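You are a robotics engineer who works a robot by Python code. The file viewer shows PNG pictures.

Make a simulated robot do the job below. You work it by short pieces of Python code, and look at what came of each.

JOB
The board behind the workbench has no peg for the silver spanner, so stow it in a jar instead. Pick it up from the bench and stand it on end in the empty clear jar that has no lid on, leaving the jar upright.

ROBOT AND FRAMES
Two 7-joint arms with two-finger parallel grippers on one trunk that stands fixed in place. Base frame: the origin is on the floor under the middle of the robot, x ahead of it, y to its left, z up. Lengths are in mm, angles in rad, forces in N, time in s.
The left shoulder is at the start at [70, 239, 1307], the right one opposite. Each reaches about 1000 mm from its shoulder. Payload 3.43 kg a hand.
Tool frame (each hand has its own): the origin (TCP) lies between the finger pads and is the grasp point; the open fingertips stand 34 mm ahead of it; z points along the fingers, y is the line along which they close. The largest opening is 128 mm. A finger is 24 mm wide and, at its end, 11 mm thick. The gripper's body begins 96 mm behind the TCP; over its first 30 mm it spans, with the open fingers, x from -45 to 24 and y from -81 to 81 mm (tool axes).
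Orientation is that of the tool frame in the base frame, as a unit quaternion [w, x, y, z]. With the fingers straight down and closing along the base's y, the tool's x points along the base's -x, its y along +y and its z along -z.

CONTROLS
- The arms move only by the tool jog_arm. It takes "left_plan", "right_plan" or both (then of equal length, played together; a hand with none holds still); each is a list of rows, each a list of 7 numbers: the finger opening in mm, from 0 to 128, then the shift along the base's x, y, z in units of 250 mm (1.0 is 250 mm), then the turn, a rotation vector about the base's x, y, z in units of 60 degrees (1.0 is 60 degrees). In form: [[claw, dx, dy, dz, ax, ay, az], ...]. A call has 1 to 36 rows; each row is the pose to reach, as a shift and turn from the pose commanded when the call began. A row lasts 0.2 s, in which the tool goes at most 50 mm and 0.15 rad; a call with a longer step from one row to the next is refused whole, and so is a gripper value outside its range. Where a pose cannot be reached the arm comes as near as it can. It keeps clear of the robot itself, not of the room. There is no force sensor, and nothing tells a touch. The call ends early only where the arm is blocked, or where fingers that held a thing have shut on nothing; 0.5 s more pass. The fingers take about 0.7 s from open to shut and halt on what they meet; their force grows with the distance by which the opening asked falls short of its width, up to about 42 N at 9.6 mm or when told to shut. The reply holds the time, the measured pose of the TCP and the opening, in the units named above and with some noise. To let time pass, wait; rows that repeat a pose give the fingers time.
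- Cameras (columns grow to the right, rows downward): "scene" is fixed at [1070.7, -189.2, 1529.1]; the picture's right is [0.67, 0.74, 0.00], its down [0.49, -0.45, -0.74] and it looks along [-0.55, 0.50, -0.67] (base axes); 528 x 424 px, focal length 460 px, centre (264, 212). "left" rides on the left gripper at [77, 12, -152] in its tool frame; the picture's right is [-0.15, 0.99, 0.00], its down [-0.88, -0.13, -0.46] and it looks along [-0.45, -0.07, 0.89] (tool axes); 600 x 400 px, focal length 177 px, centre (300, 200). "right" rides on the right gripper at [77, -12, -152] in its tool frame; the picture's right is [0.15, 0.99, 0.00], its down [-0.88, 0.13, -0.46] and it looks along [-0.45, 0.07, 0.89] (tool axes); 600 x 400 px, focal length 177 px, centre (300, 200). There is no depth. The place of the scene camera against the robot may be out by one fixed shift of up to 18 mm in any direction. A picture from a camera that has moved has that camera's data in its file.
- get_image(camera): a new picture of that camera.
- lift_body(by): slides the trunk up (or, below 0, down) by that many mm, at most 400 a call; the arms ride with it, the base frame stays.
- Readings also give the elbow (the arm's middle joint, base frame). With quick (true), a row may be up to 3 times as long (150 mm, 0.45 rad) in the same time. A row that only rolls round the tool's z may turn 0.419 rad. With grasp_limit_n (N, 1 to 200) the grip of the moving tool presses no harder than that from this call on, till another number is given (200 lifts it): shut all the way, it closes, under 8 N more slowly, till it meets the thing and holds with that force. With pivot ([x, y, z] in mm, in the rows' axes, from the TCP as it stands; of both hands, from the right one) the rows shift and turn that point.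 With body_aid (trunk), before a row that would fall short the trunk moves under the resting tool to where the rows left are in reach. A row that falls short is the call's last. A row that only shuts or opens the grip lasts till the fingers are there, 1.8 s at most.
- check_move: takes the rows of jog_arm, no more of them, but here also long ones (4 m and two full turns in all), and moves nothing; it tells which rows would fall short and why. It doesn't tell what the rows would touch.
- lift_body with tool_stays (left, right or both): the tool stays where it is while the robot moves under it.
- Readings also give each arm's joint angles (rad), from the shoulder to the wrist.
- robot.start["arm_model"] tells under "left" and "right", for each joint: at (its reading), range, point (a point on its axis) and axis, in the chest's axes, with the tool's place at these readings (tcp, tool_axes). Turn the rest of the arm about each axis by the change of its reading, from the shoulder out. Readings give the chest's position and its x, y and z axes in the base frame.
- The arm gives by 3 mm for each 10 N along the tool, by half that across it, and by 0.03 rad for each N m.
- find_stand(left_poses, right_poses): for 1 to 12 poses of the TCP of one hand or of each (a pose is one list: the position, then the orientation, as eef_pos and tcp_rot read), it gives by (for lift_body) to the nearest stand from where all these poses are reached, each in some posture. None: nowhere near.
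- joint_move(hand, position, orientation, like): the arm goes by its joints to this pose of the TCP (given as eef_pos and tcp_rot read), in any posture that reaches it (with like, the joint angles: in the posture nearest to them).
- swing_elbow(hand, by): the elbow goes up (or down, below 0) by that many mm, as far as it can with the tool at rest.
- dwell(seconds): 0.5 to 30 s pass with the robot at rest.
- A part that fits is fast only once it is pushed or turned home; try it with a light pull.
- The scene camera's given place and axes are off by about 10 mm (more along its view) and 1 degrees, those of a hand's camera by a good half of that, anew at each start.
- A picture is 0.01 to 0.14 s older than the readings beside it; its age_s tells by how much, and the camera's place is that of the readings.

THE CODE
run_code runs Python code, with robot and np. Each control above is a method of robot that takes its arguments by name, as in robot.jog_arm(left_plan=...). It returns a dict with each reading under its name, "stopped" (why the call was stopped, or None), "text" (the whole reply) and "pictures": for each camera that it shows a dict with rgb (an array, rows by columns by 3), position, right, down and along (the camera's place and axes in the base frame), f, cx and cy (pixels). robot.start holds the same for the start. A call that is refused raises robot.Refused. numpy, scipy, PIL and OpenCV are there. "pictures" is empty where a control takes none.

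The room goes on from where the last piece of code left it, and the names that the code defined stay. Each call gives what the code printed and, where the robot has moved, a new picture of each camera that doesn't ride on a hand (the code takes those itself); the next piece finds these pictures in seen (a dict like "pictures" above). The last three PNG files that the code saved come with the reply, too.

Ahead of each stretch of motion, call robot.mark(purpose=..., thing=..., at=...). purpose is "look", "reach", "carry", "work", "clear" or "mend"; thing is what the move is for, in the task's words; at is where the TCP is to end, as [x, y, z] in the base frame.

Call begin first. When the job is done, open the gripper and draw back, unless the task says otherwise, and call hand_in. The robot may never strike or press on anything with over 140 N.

Request:
begin()

```text
The code runs in /workdir/runs/start0.
time: 0.0
left_eef_pos: [471.5, 451.9, 1193.6]
left_tcp_rot: [0.0, -0.001, 1.0, 0.001]
left_finger_gap: 127.7
left_joint angles: [-0.387, 2.059, 0.401, 2.025, 1.965, -1.351, 0.604]
left_elbow: [178.6, 612.8, 1493.1]
right_eef_pos: [522.3, -7.5, 1186.7]
right_tcp_rot: [0.0, 0.0, 1.0, -0.001]
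right_finger_gap: 128.0
right_joint angles: [2.046, 0.293, -1.848, 1.854, -1.162, 1.333, -1.695]
right_elbow: [446.2, -334.5, 1490.6]
trunk travel left (down, up): [-787.0, 153.0]
chest position: [4.8, 2.8, 1307.0]
chest axes: [[1.0, 0.0004, -0.0035], [-0.0004, 1.0, -0.0016], [0.0035, 0.0016, 1.0]]
at 0 s; pictures: scene
```

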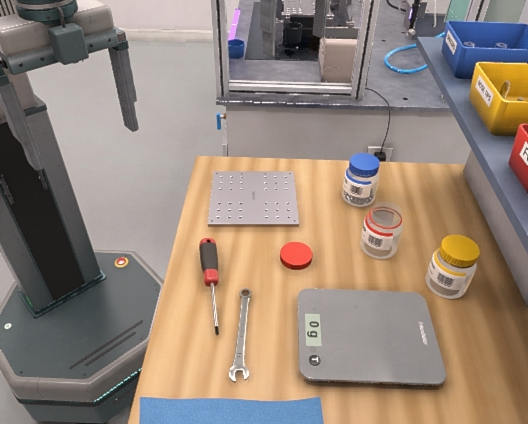

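```python
import numpy as np, cv2
from PIL import Image
print(robot.start.keys())
print(robot.start['arm_model'])
P={}
for c in ['scene','left','right']:
    r=robot.get_image(camera=c)
    p=r['pictures'][c]; P[c]=p
    print(c,{k:v for k,v in p.items() if k!='rgb'})
    im=Image.fromarray(p['rgb']); im.resize((im.width*2,im.height*2),Image.LANCZOS).save(c+'0.png')
print(r['text'])
```

```text
dict_keys(['stopped', 'text', 'time', 'left_eef_pos', 'left_tcp_rot', 'left_finger_gap', 'left_joint angles', 'left_elbow', 'right_eef_pos', 'right_tcp_rot', 'right_finger_gap', 'right_joint angles', 'right_elbow', 'trunk travel left (down, up)', 'chest position', 'chest axes', 'pictures', 'arm_model'])
{'left': {'at': [-0.38816, 2.05931, 0.4016, 2.02493, 1.96559, -1.35054, 0.60336], 'range': [[-1.15192, 2.96706], [-0.40143, 2.56563], [-2.56563, 2.56563], [0.03491, 2.51327], [-2.86234, 2.86234], [-2.00713, 2.00713], [-3.00197, 3.00197]], 'point': [[65.4, 161.2, 0.9], [65.4, 237.3, 1.0], [88.0, 350.7, 57.1], [172.9, 609.4, 187.1], [278.9, 573.2, 176.4], [463.4, 446.9, 127.3], [463.7, 447.0, 72.3]], 'axis': [[0.0, -1.0, -0.0016], [0.9269, 0.0006, -0.3752], [-0.1761, -0.8824, -0.4364], [0.0573, 0.4334, -0.8994], [-0.8059, 0.5519, 0.2146], [-0.566, -0.8244, -0.0057], [-0.0066, -0.0024, 1.0]], 'slides': [False, False, False, False, False, False, False], 'tcp': [464.9, 447.4, -108.7], 'tool_axes': [[-1.0, -0.0016, -0.0066], [-0.0016, 1.0, 0.0024], [0.0066, 0.0024, -1.0]]}, 'right': {'at': [2.04605, 0.29339, -1.84848, 1.85302, -1.16309, 1.33361, -1.69437], 'range': [[-1.15192, 2.96706], [-0.40143, 2.56563], [-2.56563, 2.56563], [0.03491, 2.51327], [-2.86234, 2.86234], [-2.00713, 2.00713], [-3.00197, 3.00197]], 'point': [[65.4, -165.4, 0.3], [65.4, -241.5, 0.2], [174.6, -278.8, 56.8], [441.5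, -335.7, 185.2], [484.7, -232.4, 173.0], [512.6, -11.5, 119.9], [512.9, -11.4, 64.9]], 'axis': [[0.0, -1.0, -0.0016], [0.4607, 0.0014, -0.8876], [0.8496, -0.2898, 0.4406], [-0.3727, 0.2611, 0.8905], [0.1218, 0.9651, -0.232], [-0.9923, 0.1237, -0.0062], [0.0066, 0.0022, -1.0]], 'slides': [False, False, False, False, False, False, False], 'tcp': [514.1, -11.0, -116.1], 'tool_axes': [[-1.0, 0.0005, -0.0066], [0.0004, 1.0, 0.0022], [0.0066, 0.0022, -1.0]]}}
scene {'position': array([1070.7, -189.2, 1529.1]), 'right': array([0.6731, 0.7395, 0.    ]), 'down': array([ 0.4947, -0.4503, -0.7433]), 'along': array([-0.5497,  0.5003, -0.669 ]), 'f': 460.4, 'cx': 264.0, 'cy': 212.0, 'age_s': 0.118}
left {'position': array([ 396.4,  462. , 1345.2]), 'right': array([ 1.458e-01,  9.893e-01, -2.000e-04]), 'down': array([ 0.8806, -0.1297,  0.4558]), 'along': array([ 0.4509, -0.0666, -0.8901]), 'f': 176.9, 'cx': 300.0, 'cy': 200.0, 'age_s': 0.119}
right {'position': array([ 444.3,  -18.8, 1338.7]), 'right': array([-0.1457,  0.9893, -0.002 ]), 'down': array([0.8811, 0.1307, 0.4545]), 'along': array([ 0.4499,  0.0644, -0.8907]), 'f': 176.9, 'cx': 300.0, 'cy': 200.0, 'age_s': 0.116}
taken
at 0 s; pictures: scene0.png, left0.png, right0.png
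```

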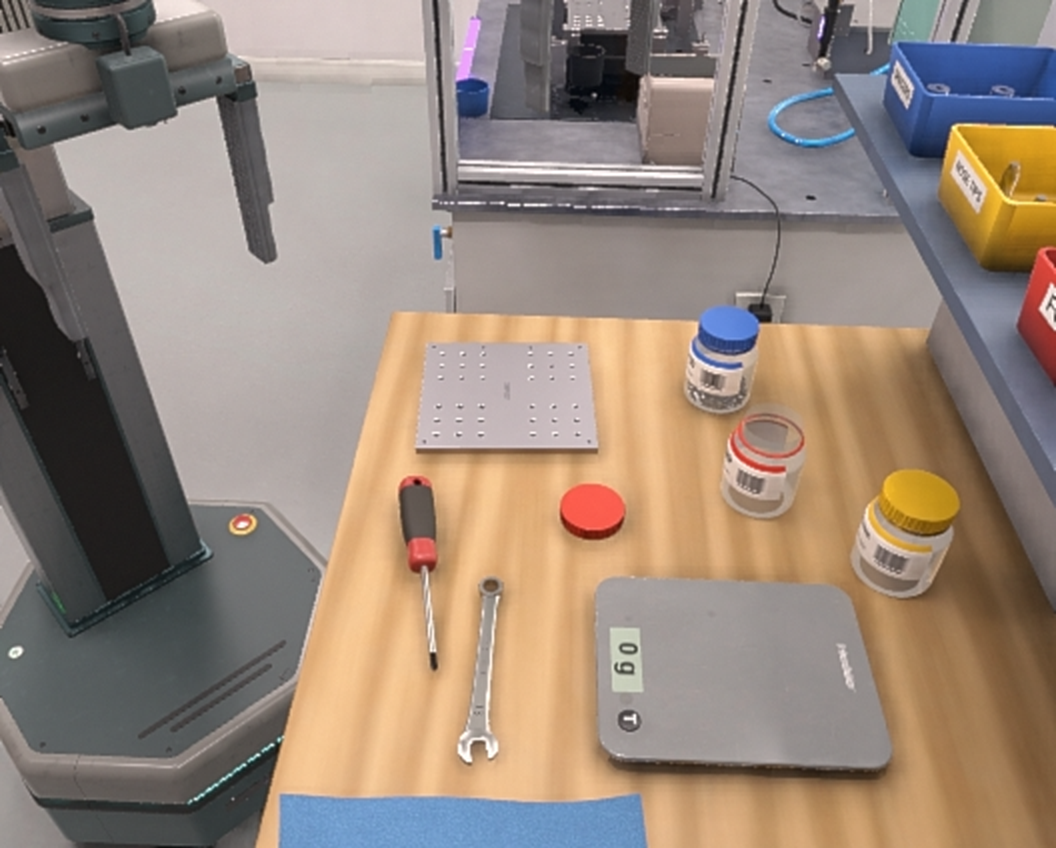

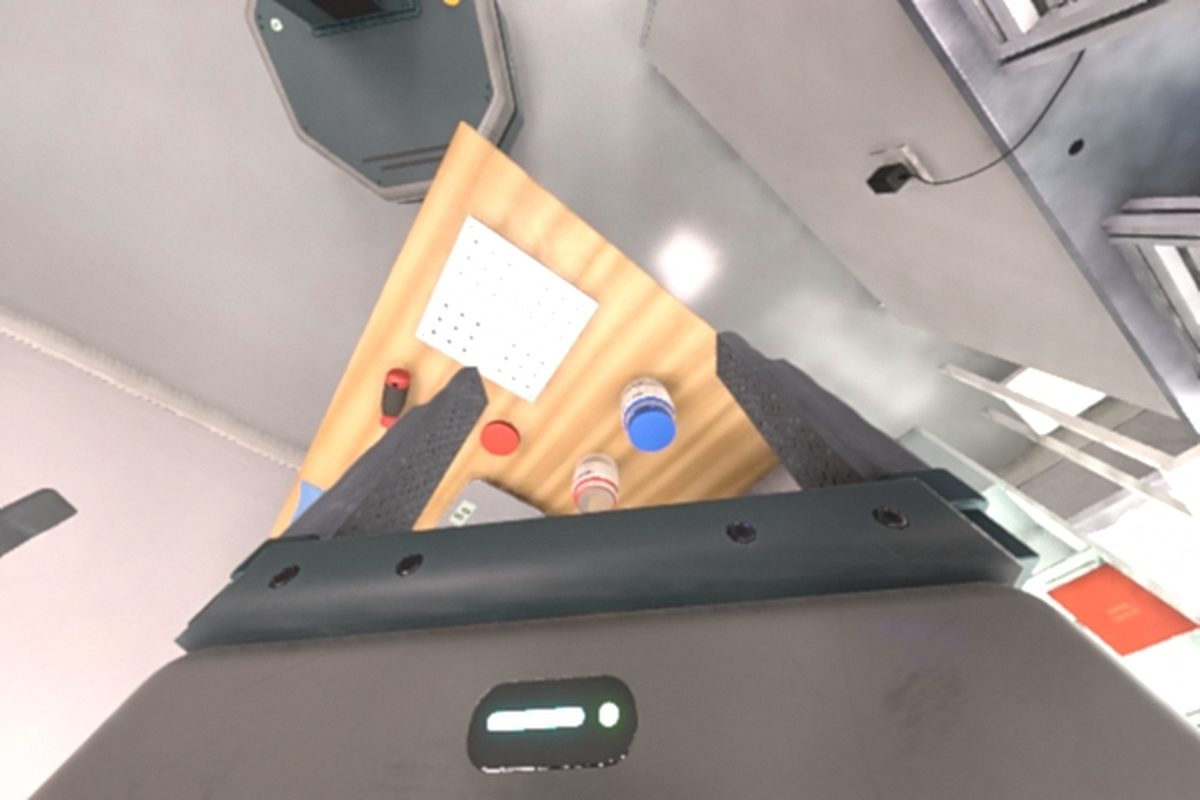

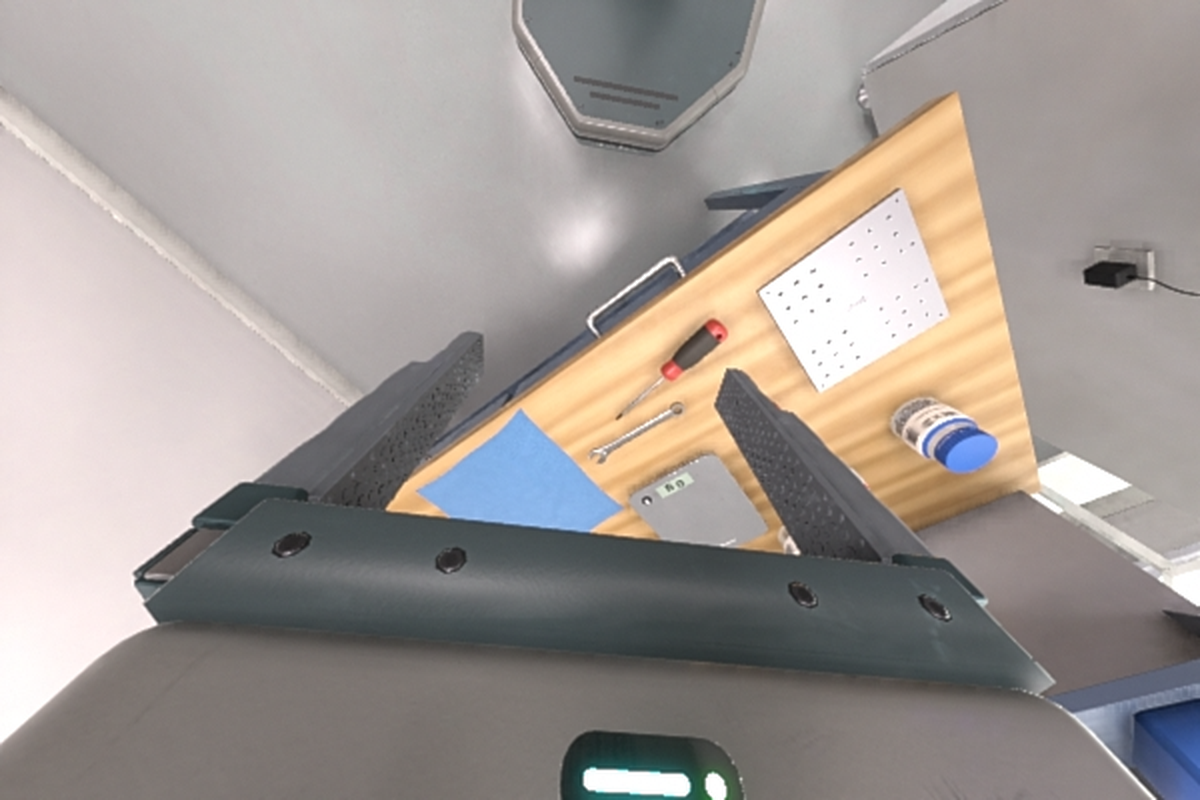

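```python
def ray(p,u,v):
    d=p['along']+p['right']*(u-p['cx'])/p['f']+p['down']*(v-p['cy'])/p['f']
    return np.array(p['position'],float), d/np.linalg.norm(d)
def tri(obs):
    A=np.zeros((3,3));b=np.zeros(3)
    rs=[ray(*o) for o in obs]
    for o,d in rs:
        M=np.eye(3)-np.outer(d,d);A+=M;b+=M@o
    x=np.linalg.solve(A,b)
    return x,[round(float(np.linalg.norm(np.cross(x-o,d))),1) for o,d in rs]
def onz(p,u,v,z):
    o,d=ray(p,u,v);return o+d*(z-o[2])/d[2]
def proj(p,X):
    d=np.array(X)-p['position'];z=d@p['along']
    return np.array([p['cx']+p['f']*(d@p['right'])/z,p['cy']+p['f']*(d@p['down'])/z])
def crop(p,x0,y0,x1,y1,s,name,grid=10):
    im=Image.fromarray(p['rgb']).crop((x0,y0,x1,y1)).resize(((x1-x0)*s,(y1-y0)*s),Image.BICUBIC)
    im.save(name);return im
np.set_printoptions(precision=1,suppress=True)
S=[(428,343),(587,344),(598,448),(417,449),(393,312),(592,507),(728,322)]
Rr=[(900,188),(947,316),(820,391),(758,291),(958,92),None,(970,452)]
L=[(470,215),(598,305),(533,402),(416,336),(463,122),(500,438),(651,430)]
for s,r,l in zip(S,Rr,L):
    o=[(P['scene'],s[0]/2,s[1]/2),(P['left'],l[0]/2,l[1]/2)]
    if r: o.append((P['right'],r[0]/2,r[1]/2))
    print(tri(o), tri(o[1:]) if r else '')
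for s,r in [((491,586),(677,409)),((478,746),(598,455))]:
    print(tri([(P['scene'],s[0]/2,s[1]/2),(P['right'],r[0]/2,r[1]/2)]))
crop(P['scene'],330,140,490,310,6,'a.png')
crop(P['scene'],190,270,300,400,8,'b.png')
crop(P['right'],280,150,380,250,10,'c.png')
```

```text
(array([364.7, 306.6, 881.3]), [8.1, 8.3, 1.2]) (array([367. , 310.3, 874.2]), [3.1, 3.1])
(array([489. , 440.1, 883.9]), [5.7, 6.7, 1.9]) (array([492.2, 444.5, 877.7]), [2.8, 2.8])
(array([616.4, 325.8, 880.9]), [3.5, 5.0, 1.8]) (array([619.3, 327.7, 877.2]), [2.7, 2.7])
(array([495.1, 189.5, 879.6]), [6.3, 6.9, 0.9]) (array([498.2, 191.7, 873.8]), [2.8, 2.8])
(array([276.5, 323.2, 872.8]), [10.4, 9.6, 1.7]) (array([278.8, 328.4, 868.3]), [3.9, 3.9])
(array([670.8, 261.9, 883.4]), [3.4, 3.4]) 
(array([636.2, 488.3, 968.5]), [2.7, 3.0, 3.6]) (array([640.1, 491. , 963. ]), [1.4, 1.4])
(array([673.7, 128.3, 880.7]), [0.2, 0.2])
(array([778.5,  25.6, 872.1]), [0.7, 0.7])
at 0 s; pictures: a.png, b.png, c.png
```

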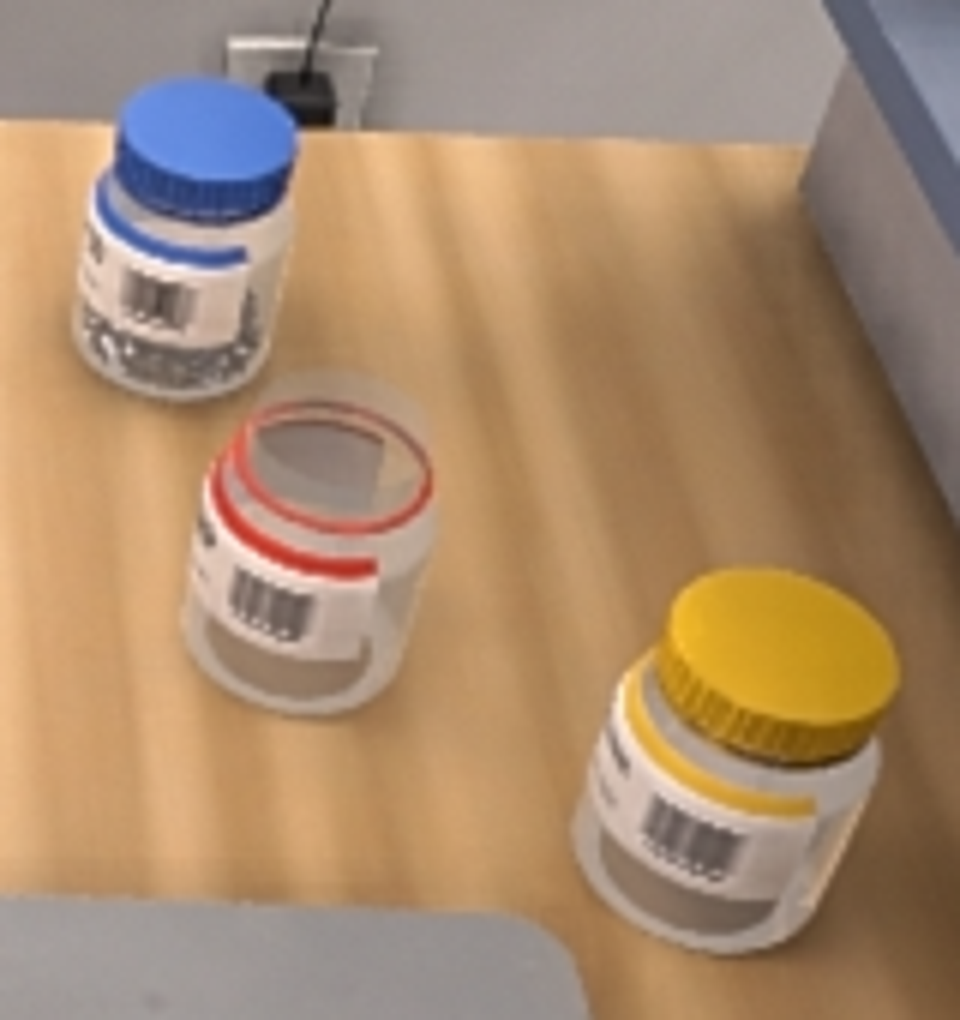

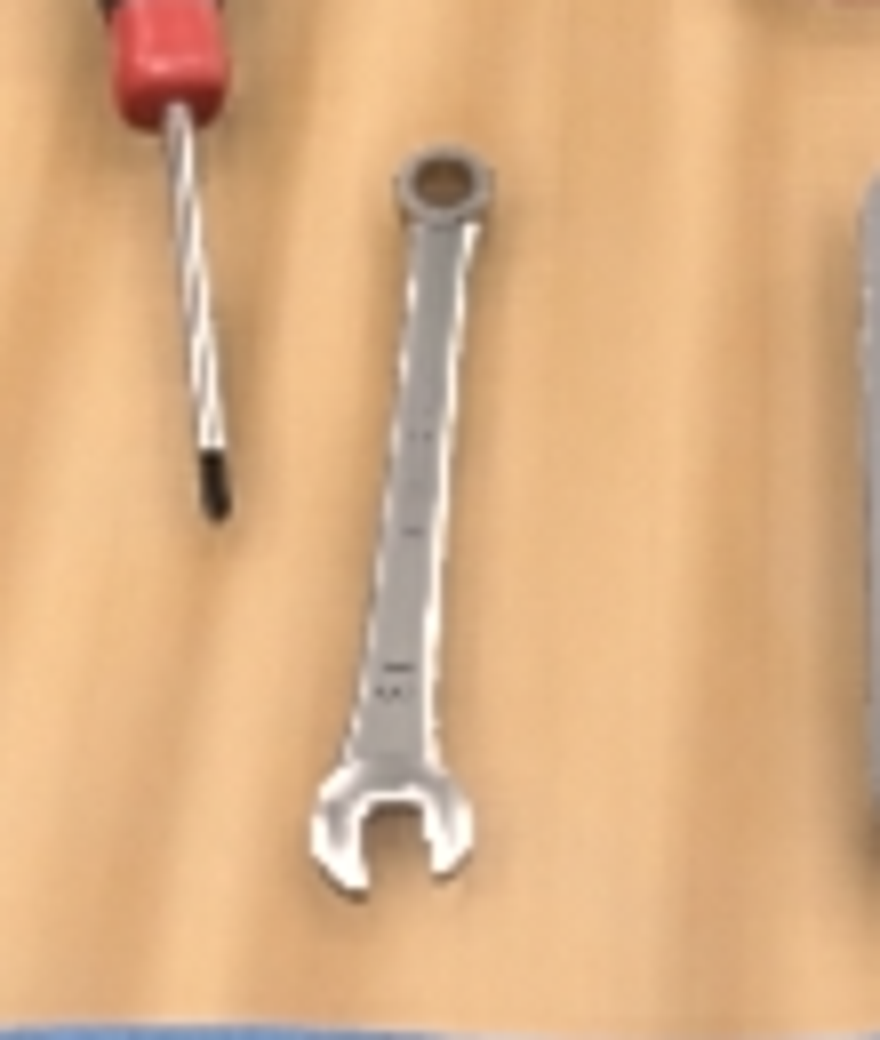

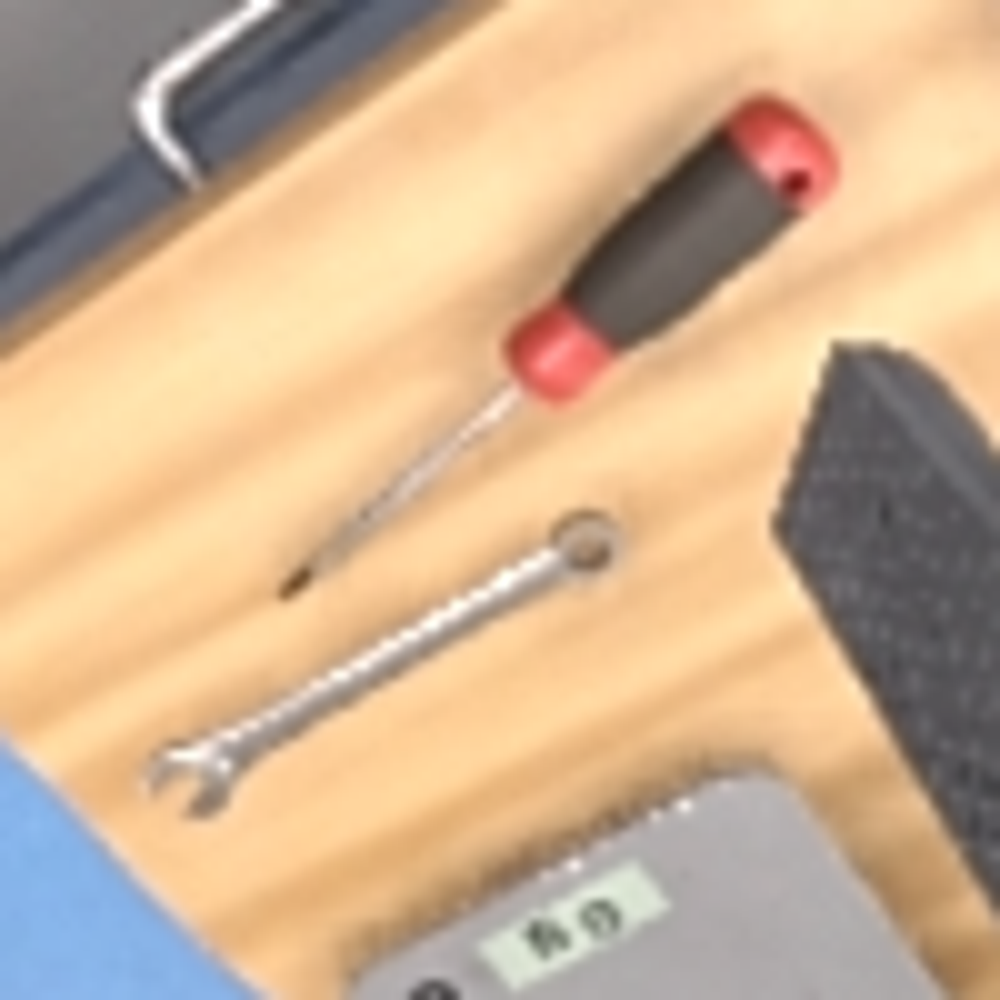

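```python
from scipy.spatial.transform import Rotation as Rot
def q2R(q): return Rot.from_quat([q[1],q[2],q[3],q[0]]).as_matrix()
def R2q(R):
    q=Rot.from_matrix(R).as_quat();return [q[3],q[0],q[1],q[2]]
st=robot.start
for h in ['right','left']:
    R=q2R(st[h+'_tcp_rot']);t=np.array(st[h+'_eef_pos'])
    for y in (-64,64):
        for x in (12,-12):
            X=t+R@np.array([x,y,34]);print(h,x,y,proj(P[h],X),proj(P['scene'],X))
def avg(c,n=8):
    ps=[robot.get_image(camera=c)['pictures'][c] for i in range(n)]
    p=dict(ps[0]);p['rgb']=np.mean([q['rgb'].astype(float) for q in ps],0).round().astype(np.uint8)
    for k in ['position','right','down','along']: p[k]=np.mean([q[k] for q in ps],0)
    return p
for c in P: P[c]=avg(c)
crop(P['right'],220,150,400,220,7,'a.png')
crop(P['left'],220,155,380,265,8,'b.png')
crop(P['scene'],0,90,160,210,7,'c.png')
```

```text
right 12 -64 [243.3 169.4] [ 48.  174.4]
right -12 -64 [243.3 189.5] [ 55.6 182.6]
right 12 64 [357.6 185.3] [132.1 139.2]
right -12 64 [351.7 203.8] [140.7 145.9]
left 12 -64 [243.  182.8] [272.2  60.2]
left -12 -64 [249.  201.5] [281.   64.3]
left 12 64 [358.3 166.4] [318.1  42.1]
left -12 64 [358.3 186.8] [326.9  45.6]
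at 0 s; pictures: a.png, b.png, c.png
```

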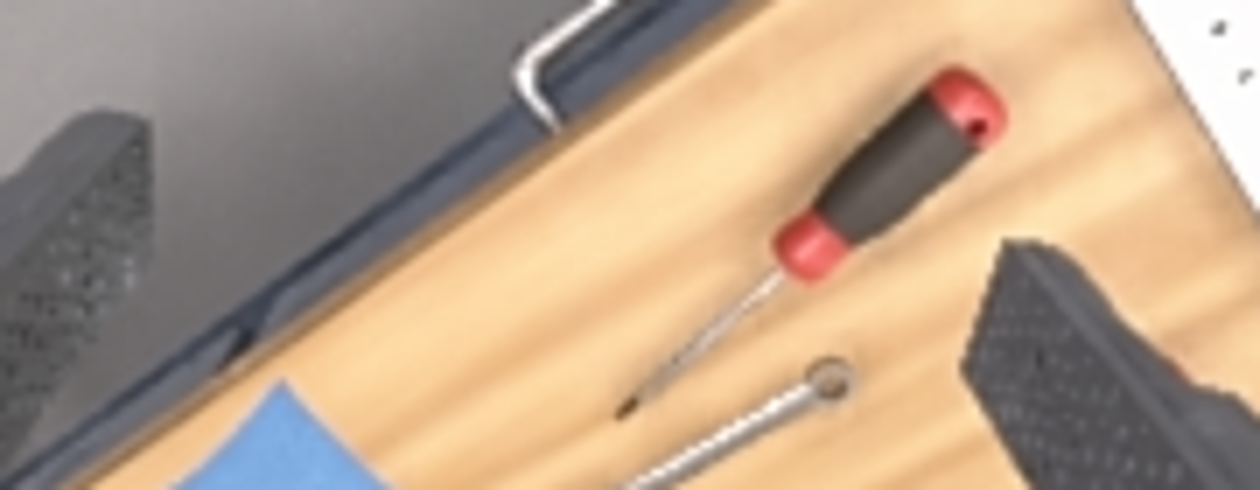

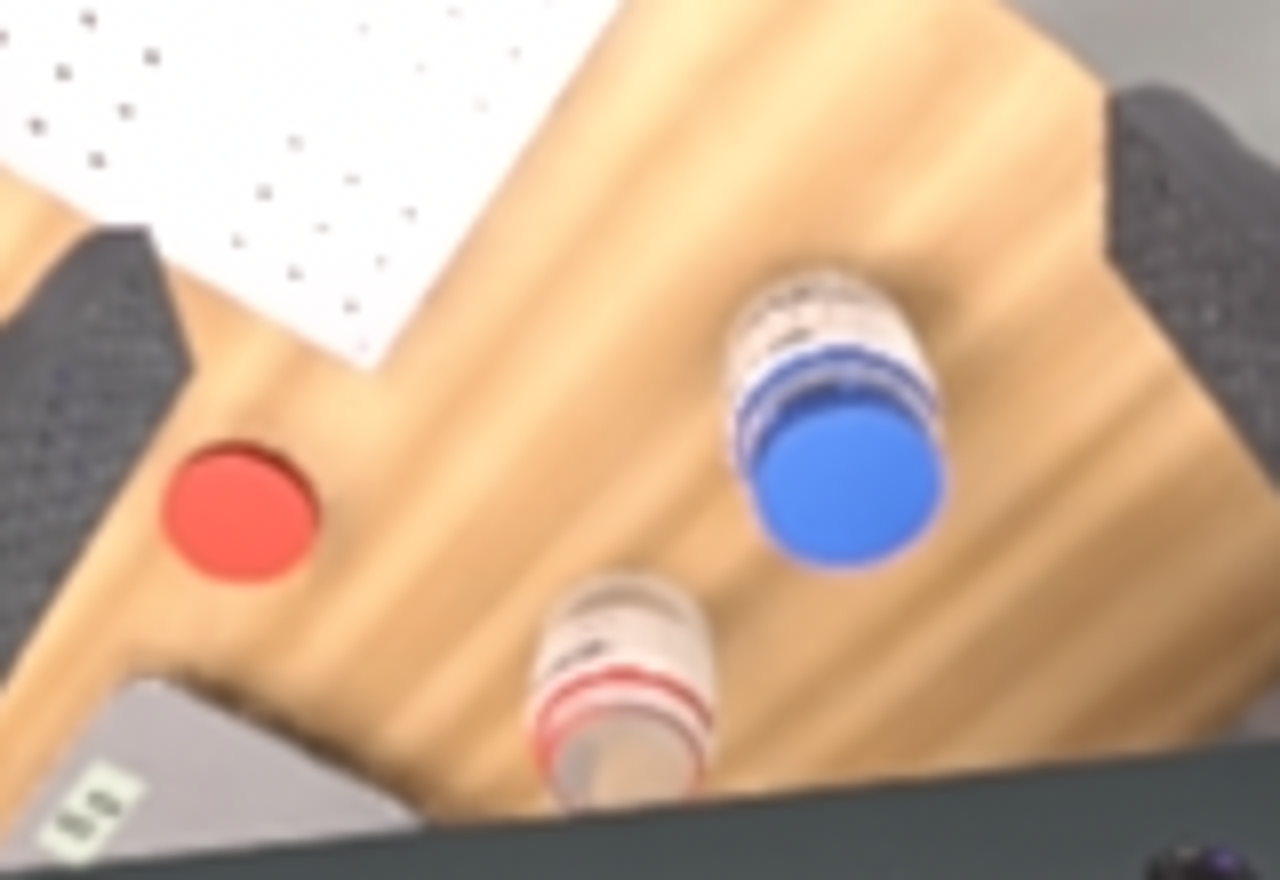

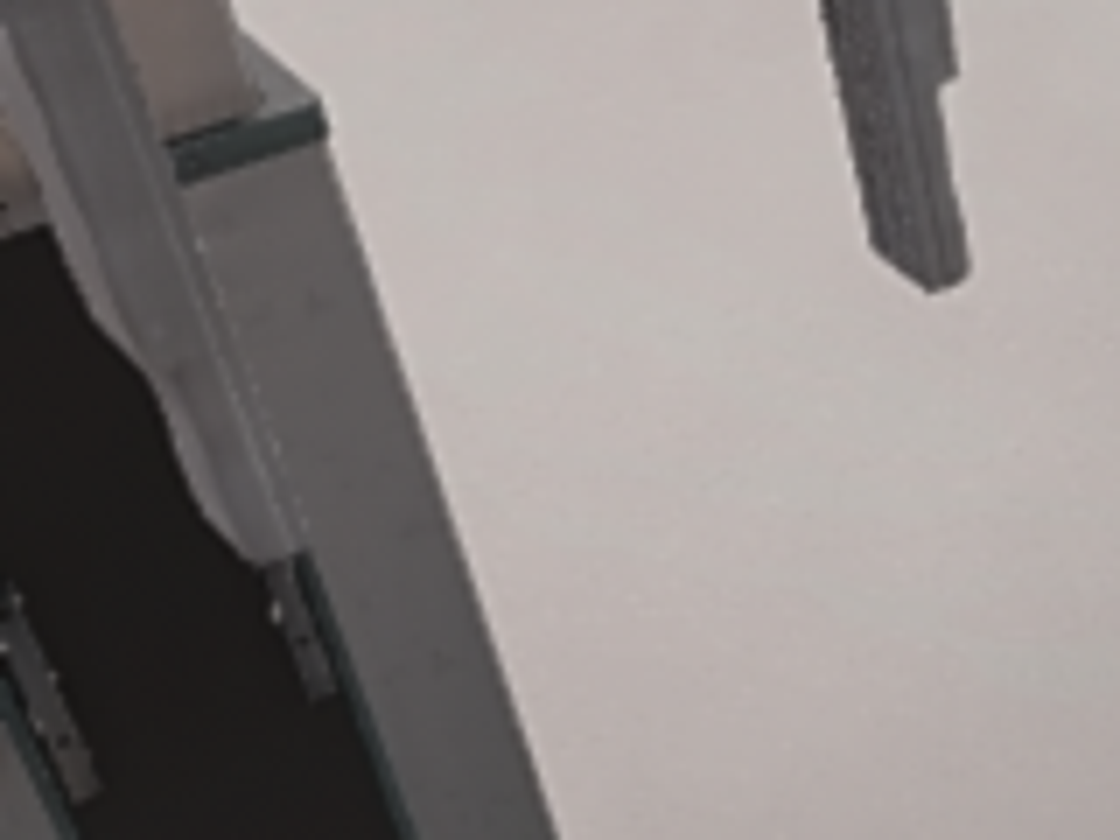

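```python
crop(P['scene'],180,140,400,280,6,'a.png')
crop(P['left'],185,50,345,235,6,'b.png')
crop(P['right'],290,35,530,280,5,'c.png')
```

```text
at 0 s; pictures: a.png, b.png, c.png
```

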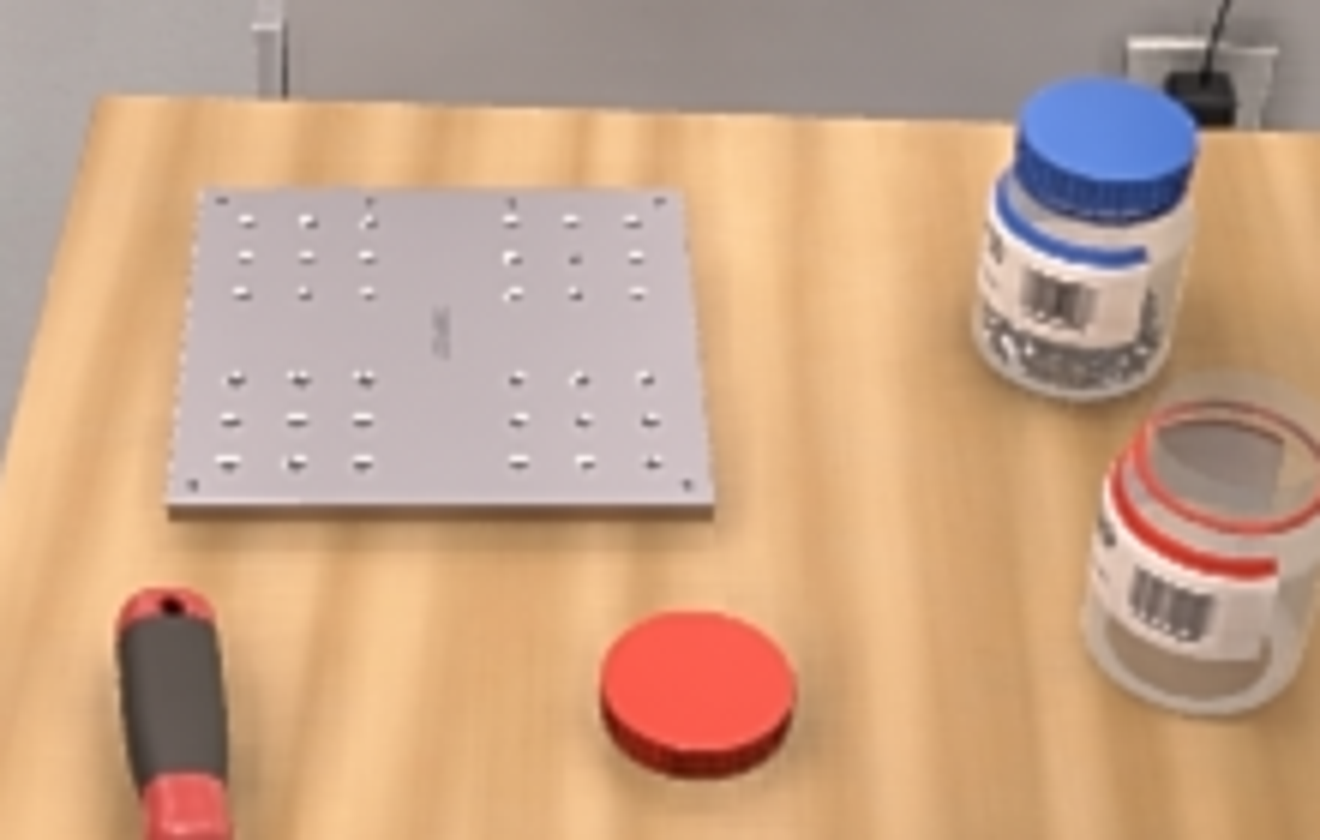

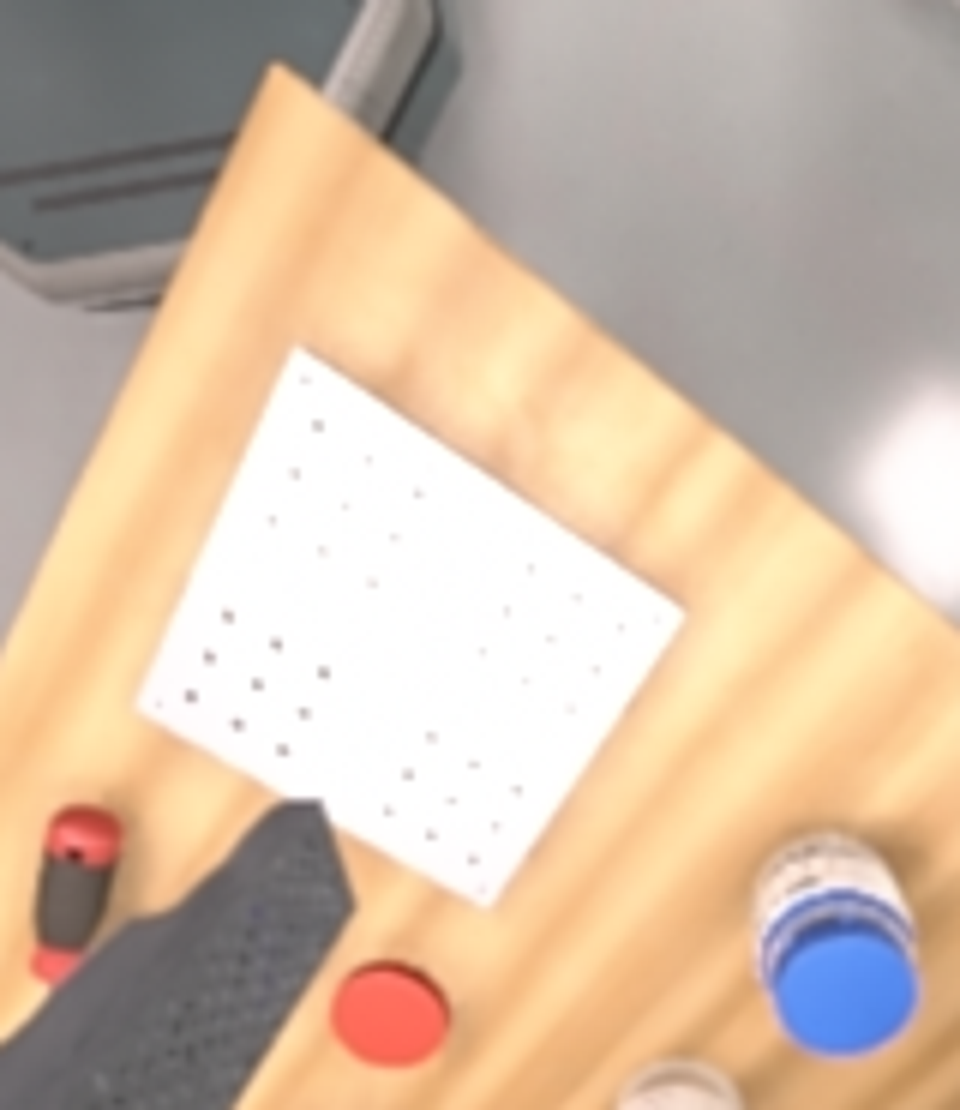

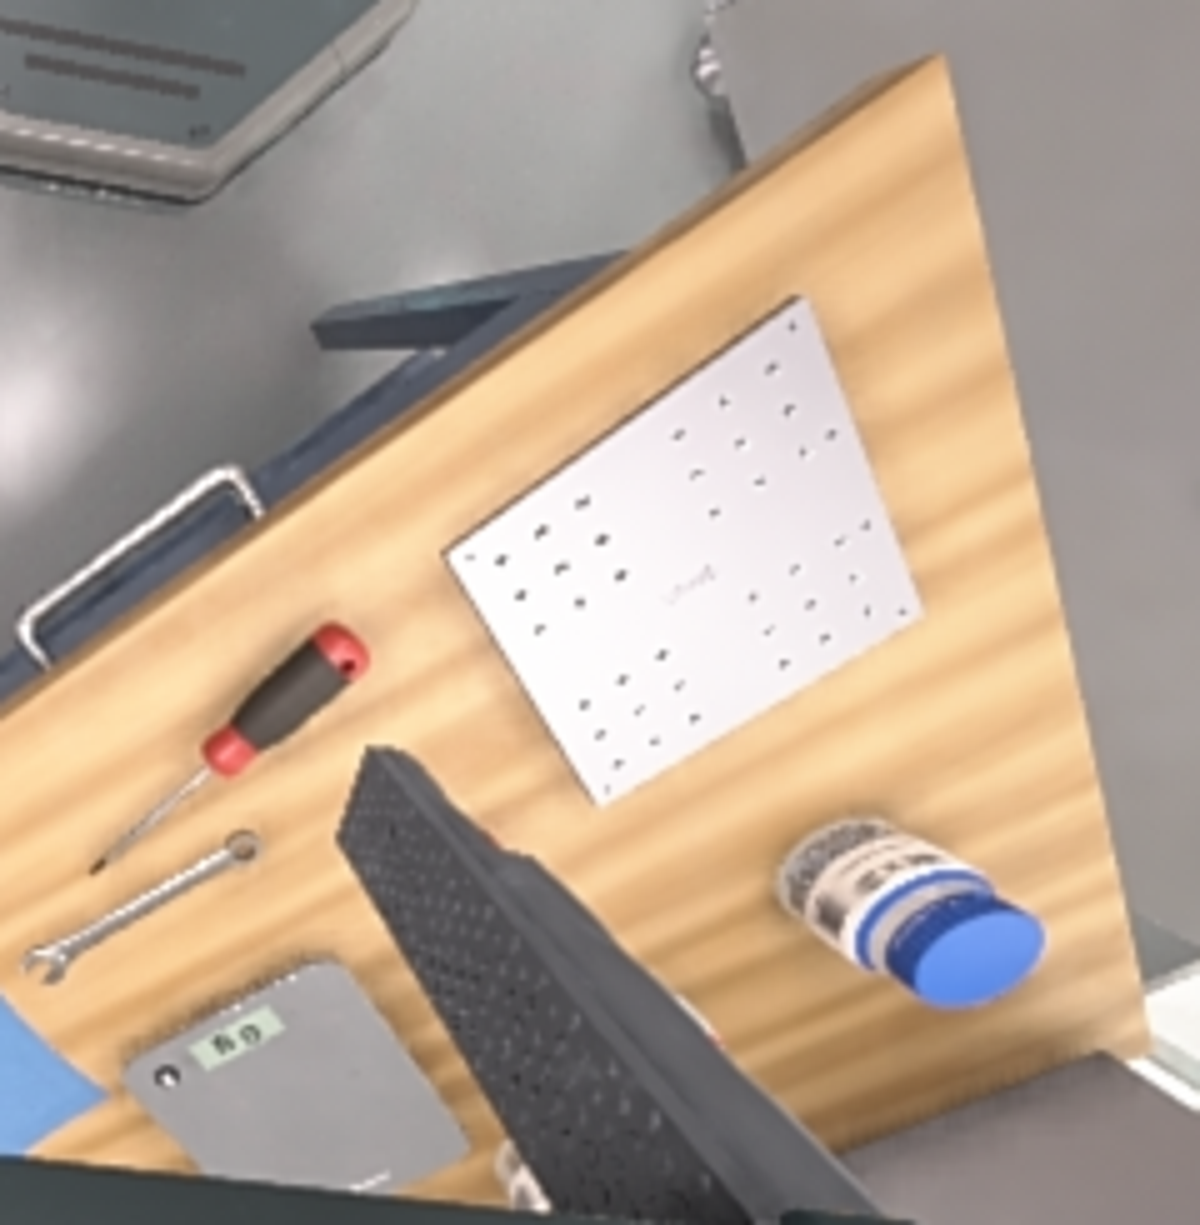

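```python
from scipy.optimize import least_squares
views={'s':('scene',P['scene']),'l':('left',P['left']),'r':('right',P['right'])}
obs=[]
def add(v,x0,y0,s,d,sig=0.5):
    for k,(a,b) in d.items(): obs.append((v,k,x0+a/s,y0+b/s,sig))
add('s',180,140,6,dict(bc=(100,96),p1=(203,188),p2=(680,189),p3=(714,505),p4=(166,505),lid=(698,680),blue=(1107,129),sh=(172,605),h1=(230,464),h2=(653,464),h3=(247,221)))
add('l',185,50,6,dict(bc=(274,60),p1=(296,345),p2=(687,611),p3=(488,910),p4=(135,708),lid=(389,1016),blue=(846,993),sh=(75,853),h1=(191,696),h2=(474,860),h3=(318,426)))
add('r',290,35,5,dict(bc=(944,53),p1=(804,297),p2=(926,612),p3=(602,807),p4=(444,553),blue=(980,958),sh=(348,665),h1=(502,560),h2=(619,764),h3=(772,368),btn=(167,1076),cl2=(108,1098)))
add('r',280,150,10,dict(ring=(587,543),tip=(283,597),jaw=(195,775)))
add('s',190,270,8,dict(ring=(443,182),tip=(218,518),jaw=(395,803)))
add('s',0,0,2,dict(btn=(629,720),cl2=(641,795),cl1=(280,794),estop=(242,523),led=(15,652),disp=(626,660)),0.7)
add('r',220,150,7,dict(cl1=(281,379)));add('r',280,150,10,dict(disp=(572,925)))
add('l',220,155,8,dict(disp=(92,815)));add('l',0,0,2,dict(led=(276,24)),0.8)
# fingertips
add('r',220,150,7,dict(Rpm=(152,121),Rpp=(1004,240),Rmp=(961,370)),0.7)
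add('l',220,155,8,dict(Lpm=(149,228),Lmm=(194,370),Lpp=(1108,92),Lmp=(1106,258)),0.7)
add('s',0,90,7,dict(Rpp=(871,246),Rmp=(930,294)),0.7)
known={}
for h,H in (('right','R'),('left','L')):
    for a,x in (('p',12),('m',-12)):
        for b,y in (('p',1),('m',-1)):
            known[H+a+b]=(np.array(st[h+'_eef_pos']),q2R(st[h+'_tcp_rot']),x,y,64)
cams=['scene','left','right']
def corr(p,e):
    B=np.array([p['right'],p['down'],p['along']]).T
    B2=B@Rot.from_rotvec(e[3:6]).as_matrix()
    q=dict(p);q['position']=p['position']+B@e[:3];q['right'],q['down'],q['along']=B2.T;return q
planes={'plate':['p1','p2','p3','p4','h1','h2','h3'],'tab':['bc','cl1','cl2']}
def BA(verbose=True):
    names=sorted({o[1] for o in obs if o[1] not in known})
    X0=[tri([(views[o[0]][1],o[2],o[3]) for o in obs if o[1]==n])[0] for n in names]
    def f(x):
        E={c:x[6*i:6*i+6] for i,c in enumerate(cams)};dy=x[18]
        X=dict(zip(names,x[19:].reshape(-1,3)))
        for k,(t,R,a,b,g) in known.items(): X[k]=t+R@np.array([a,b*(g+dy),34])
        V={k:corr(p,E[c]) for k,(c,p) in views.items()}
        r=[(proj(V[v],X[k])-[a,b])/s for v,k,a,b,s in obs]
        r.append(E['scene']/[12,12,16,.014,.014,.014])
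        for c in cams[1:]: r.append(E[c]/[3.5,3.5,5,.007,.007,.007])
        r.append([dy/1.5])
        for pl,ks in planes.items():
            z=np.array([X[k][2] for k in ks]);r.append((z-z.mean())/1.0)
        return np.concatenate(r)
    s=least_squares(f,np.r_[np.zeros(19),np.ravel(X0)],x_scale='jac',loss='soft_l1',f_scale=2)
    E={c:s.x[6*i:6*i+6] for i,c in enumerate(cams)};X=dict(zip(names,s.x[19:].reshape(-1,3)))
    sd=np.sqrt(np.diag(np.linalg.inv(s.jac.T@s.jac)))
    if verbose:
        for c in cams: print(c,E[c][:3],np.degrees(E[c][3:]))
        print('dy',s.x[18],'cost',s.cost)
        for i,n in enumerate(names): print(n,X[n],sd[19+3*i:22+3*i])
        for o,r in zip(obs,s.fun[:2*len(obs)].reshape(-1,2)):
            if np.abs(r).max()>1.6: print('res',o[:2],r*o[4])
    return E,X
E,X=BA()
sc=corr(P['scene'],E['scene']);lc=corr(P['left'],E['left']);rc=corr(P['right'],E['right'])
print('red ring',tri([(sc,330+334/6,140+467/6),(lc,220+624/8,155+760/8)]))
print('back wall corner',tri([(sc,330+800/6,140+190/6),(rc,290+1103/5,35+1052/5)]))
```

```text
code5:47: RuntimeWarning: invalid value encountered in sqrt
  sd=np.sqrt(np.diag(np.linalg.inv(s.jac.T@s.jac)))
scene [-2.1 23.8  8.2] [ 0.5  0.9 -0. ]
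left [2.6 0.1 5.2] [ 0.3  0.  -0.3]
right [-2.3 -0.3  9.7] [-0.3 -0.  -0. ]
dy 0.8242419140392347 cost 14.563060839955382
bc [280.6 327.1 857.6] [1.9 1.5 2.2]
blue [647.7 495.9 952.4] [1.7 1.7 2.4]
btn [859.4 119.1 875. ] [2.4 1.9 2.9]
cl1 [ 721.7 -103.9  858.1] [2.2 1.7 2.2]
cl2 [900.7  88.4 858.2] [2.6 2.  2.4]
disp [821.4 157.8 873.7] [2.2 1.8 2.6]
estop [1003.6 -172.4 1428.4] [nan nan nan]
h1 [501.5 218.9 866.8] [1.5 1.3 2.2]
h2 [599.7 327.1 866.7] [1.6 1.5 2.2]
h3 [400.  309.7 867.3] [1.6 1.4 2.2]
jaw [788.9  28.6 861. ] [2.2 1.7 2.7]
led [ -92.5 -200.2  258.4] [ 7.7  5.4 10.8]
lid [682.1 263.  868.5] [1.9 1.8 2.5]
p1 [371.3 309.9 867. ] [1.6 1.4 2.2]
p2 [494.8 448.  866.8] [1.7 1.6 2.3]
p3 [627.5 328.3 866.7] [1.7 1.6 2.2]
p4 [503.  190.  866.4] [1.5 1.3 2.2]
ring [685.  131.9 863.8] [1.8 1.6 2.6]
sh [560.8 149.7 888.7] [1.5 1.2 2.1]
tip [717.5  43.3 861.9] [2.  1.5 2.5]
red ring (array([770.9, 404.6, 932.3]), [0.6, 0.6])
back wall corner (array([758. , 757.9, 857.3]), [0.8, 0.8])
at 0 s; pictures: none, as the robot has not moved
```

```python
obs[:]=[o for o in obs if o[1]!='estop']
from PIL import ImageDraw
def overlay(p,box,s,curves,name):
    im=crop(p,*box,s,name);d=ImageDraw.Draw(im)
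    for c in curves:
        for Xp in c:
            u=(proj(p,Xp)-box[:2])*s;d.ellipse([u[0]-1.5,u[1]-1.5,u[0]+1.5,u[1]+1.5],fill=(0,160,0))
    im.save(name)
def circ(c,r,z): return [np.array([c[0]+r*np.cos(a),c[1]+r*np.sin(a),z]) for a in np.linspace(0,2*np.pi,40)]
J=np.array([771,404.6])
cs=[circ(J,27,932.3),circ(J,26,945),circ(J,33,861)]
overlay(sc,(350,190,420,270),12,cs,'a.png');overlay(lc,(270,215,330,270),14,cs,'b.png')
def plane(p,a,b):
    o,d1=ray(p,*a);_,d2=ray(p,*b);n=np.cross(d1,d2);return n/np.linalg.norm(n),o
n,o=plane(rc,(525,350),(600,328))
for uv in [(417,42),(528,260)]:
    o2,d=ray(sc,*uv);print('shelf',o2+d*((o-o2)@n)/(d@n))
for k,uv in dict(ringend=(445,145),rl=(396,185),rr=(492,185),sl=(400,350),sr=(462,350),sl2=(368,650),sr2=(440,650),ol=(310,830),orr=(475,830),t1=(358,893),t2=(445,880)).items():
    print(k,onz(sc,190+uv[0]/8,270+uv[1]/8,862))
def Rtool(x,z):
    x=np.array(x,float);z=np.array(z,float);z/=np.linalg.norm(z);x-=z*(x@z);x/=np.linalg.norm(x);return np.array([x,np.cross(z,x),z]).T
def Rplace(head,pitch):
    h,p=np.radians([head,pitch]);return Rtool([0,0,1],[np.cos(h)*np.cos(p),np.sin(h)*np.cos(p),-np.sin(p)])
ax=X['ring']-X['jaw'];ax[2]=0;ax/=np.linalg.norm(ax);print(ax)
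Rg=Rtool(ax,[0,0,-1]);G=X['ring']-ax*35;G[2]=893
def row(g,p,R,p0,R0): return [float(g),*((np.array(p)-p0)/250),*(Rot.from_matrix(R@R0.T).as_rotvec()/(np.pi/3))]
for h in ['right','left']:
  p0=np.array(st[h+'_eef_pos']);R0=q2R(st[h+'_tcp_rot'])
  for head in ([45,60] if h=='right' else [30,45]):
    R1=Rplace(head,5);R2=Rplace(head,18)
    W=[(G+[0,0,100],Rg),(G,Rg),(G+[0,0,100],Rg),(np.r_[J,1100]-R1[:,2]*32,R1),(np.r_[J,990]-R2[:,2]*15,R2)]
    r=robot.check_move(**{h+'_plan':[row(40,p,R,p0,R0) for p,R in W]});print(h,head,r['text'])
```

```text
shelf [ 612.3  664.7 1148.5]
shelf [1031.   203.6 1174.4]
ringend [676.4 140.3 862. ]
rl [677.6 125.  862. ]
rr [691.8 140.6 862. ]
sl [711.3  97.1 862. ]
sr [720.2 106.7 862. ]
sl2 [761.  46. 862.]
sr2 [770.6  56.4 862. ]
ol [782.7  13.2 862. ]
orr [803.8  36.  862. ]
t1 [798.5  11.6 862. ]
t2 [807.5  25.2 862. ]
[-0.7  0.7  0. ]
right 45 right hand would fall short: row 5 (row 5: joint 2 at its end (1 is at the shoulder); short by 11.0 mm and 0.017 rad; the last pose is in reach with the trunk moved by -50.0 mm; with body_aid the robot looks for a place from which the rows are in reach)
right 60 right hand would fall short: row 5 (row 5: joint 2 at its end (1 is at the shoulder); short by 12.0 mm and 0.017 rad; the last pose is in reach with the trunk moved by -50.0 mm; with body_aid the robot looks for a place from which the rows are in reach)
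left 30 left hand would fall short: row 1, 2, 3, 4, 5 (row 1: joint 1, 2 at its end (1 is at the shoulder); short by 161.0 mm and 0.262 rad; another posture of the arm reaches the last pose; with body_aid the robot looks for a place from which the rows are in reach)
left 45 left hand would fall short: row 1, 2, 3, 4, 5 (row 1: joint 1, 2 at its end (1 is at the shoulder); short by 161.0 mm and 0.262 rad; another posture of the arm reaches the last pose; with body_aid the robot looks for a place from which the rows are in reach)
at 0 s; pictures: scene, a.png, b.png
```

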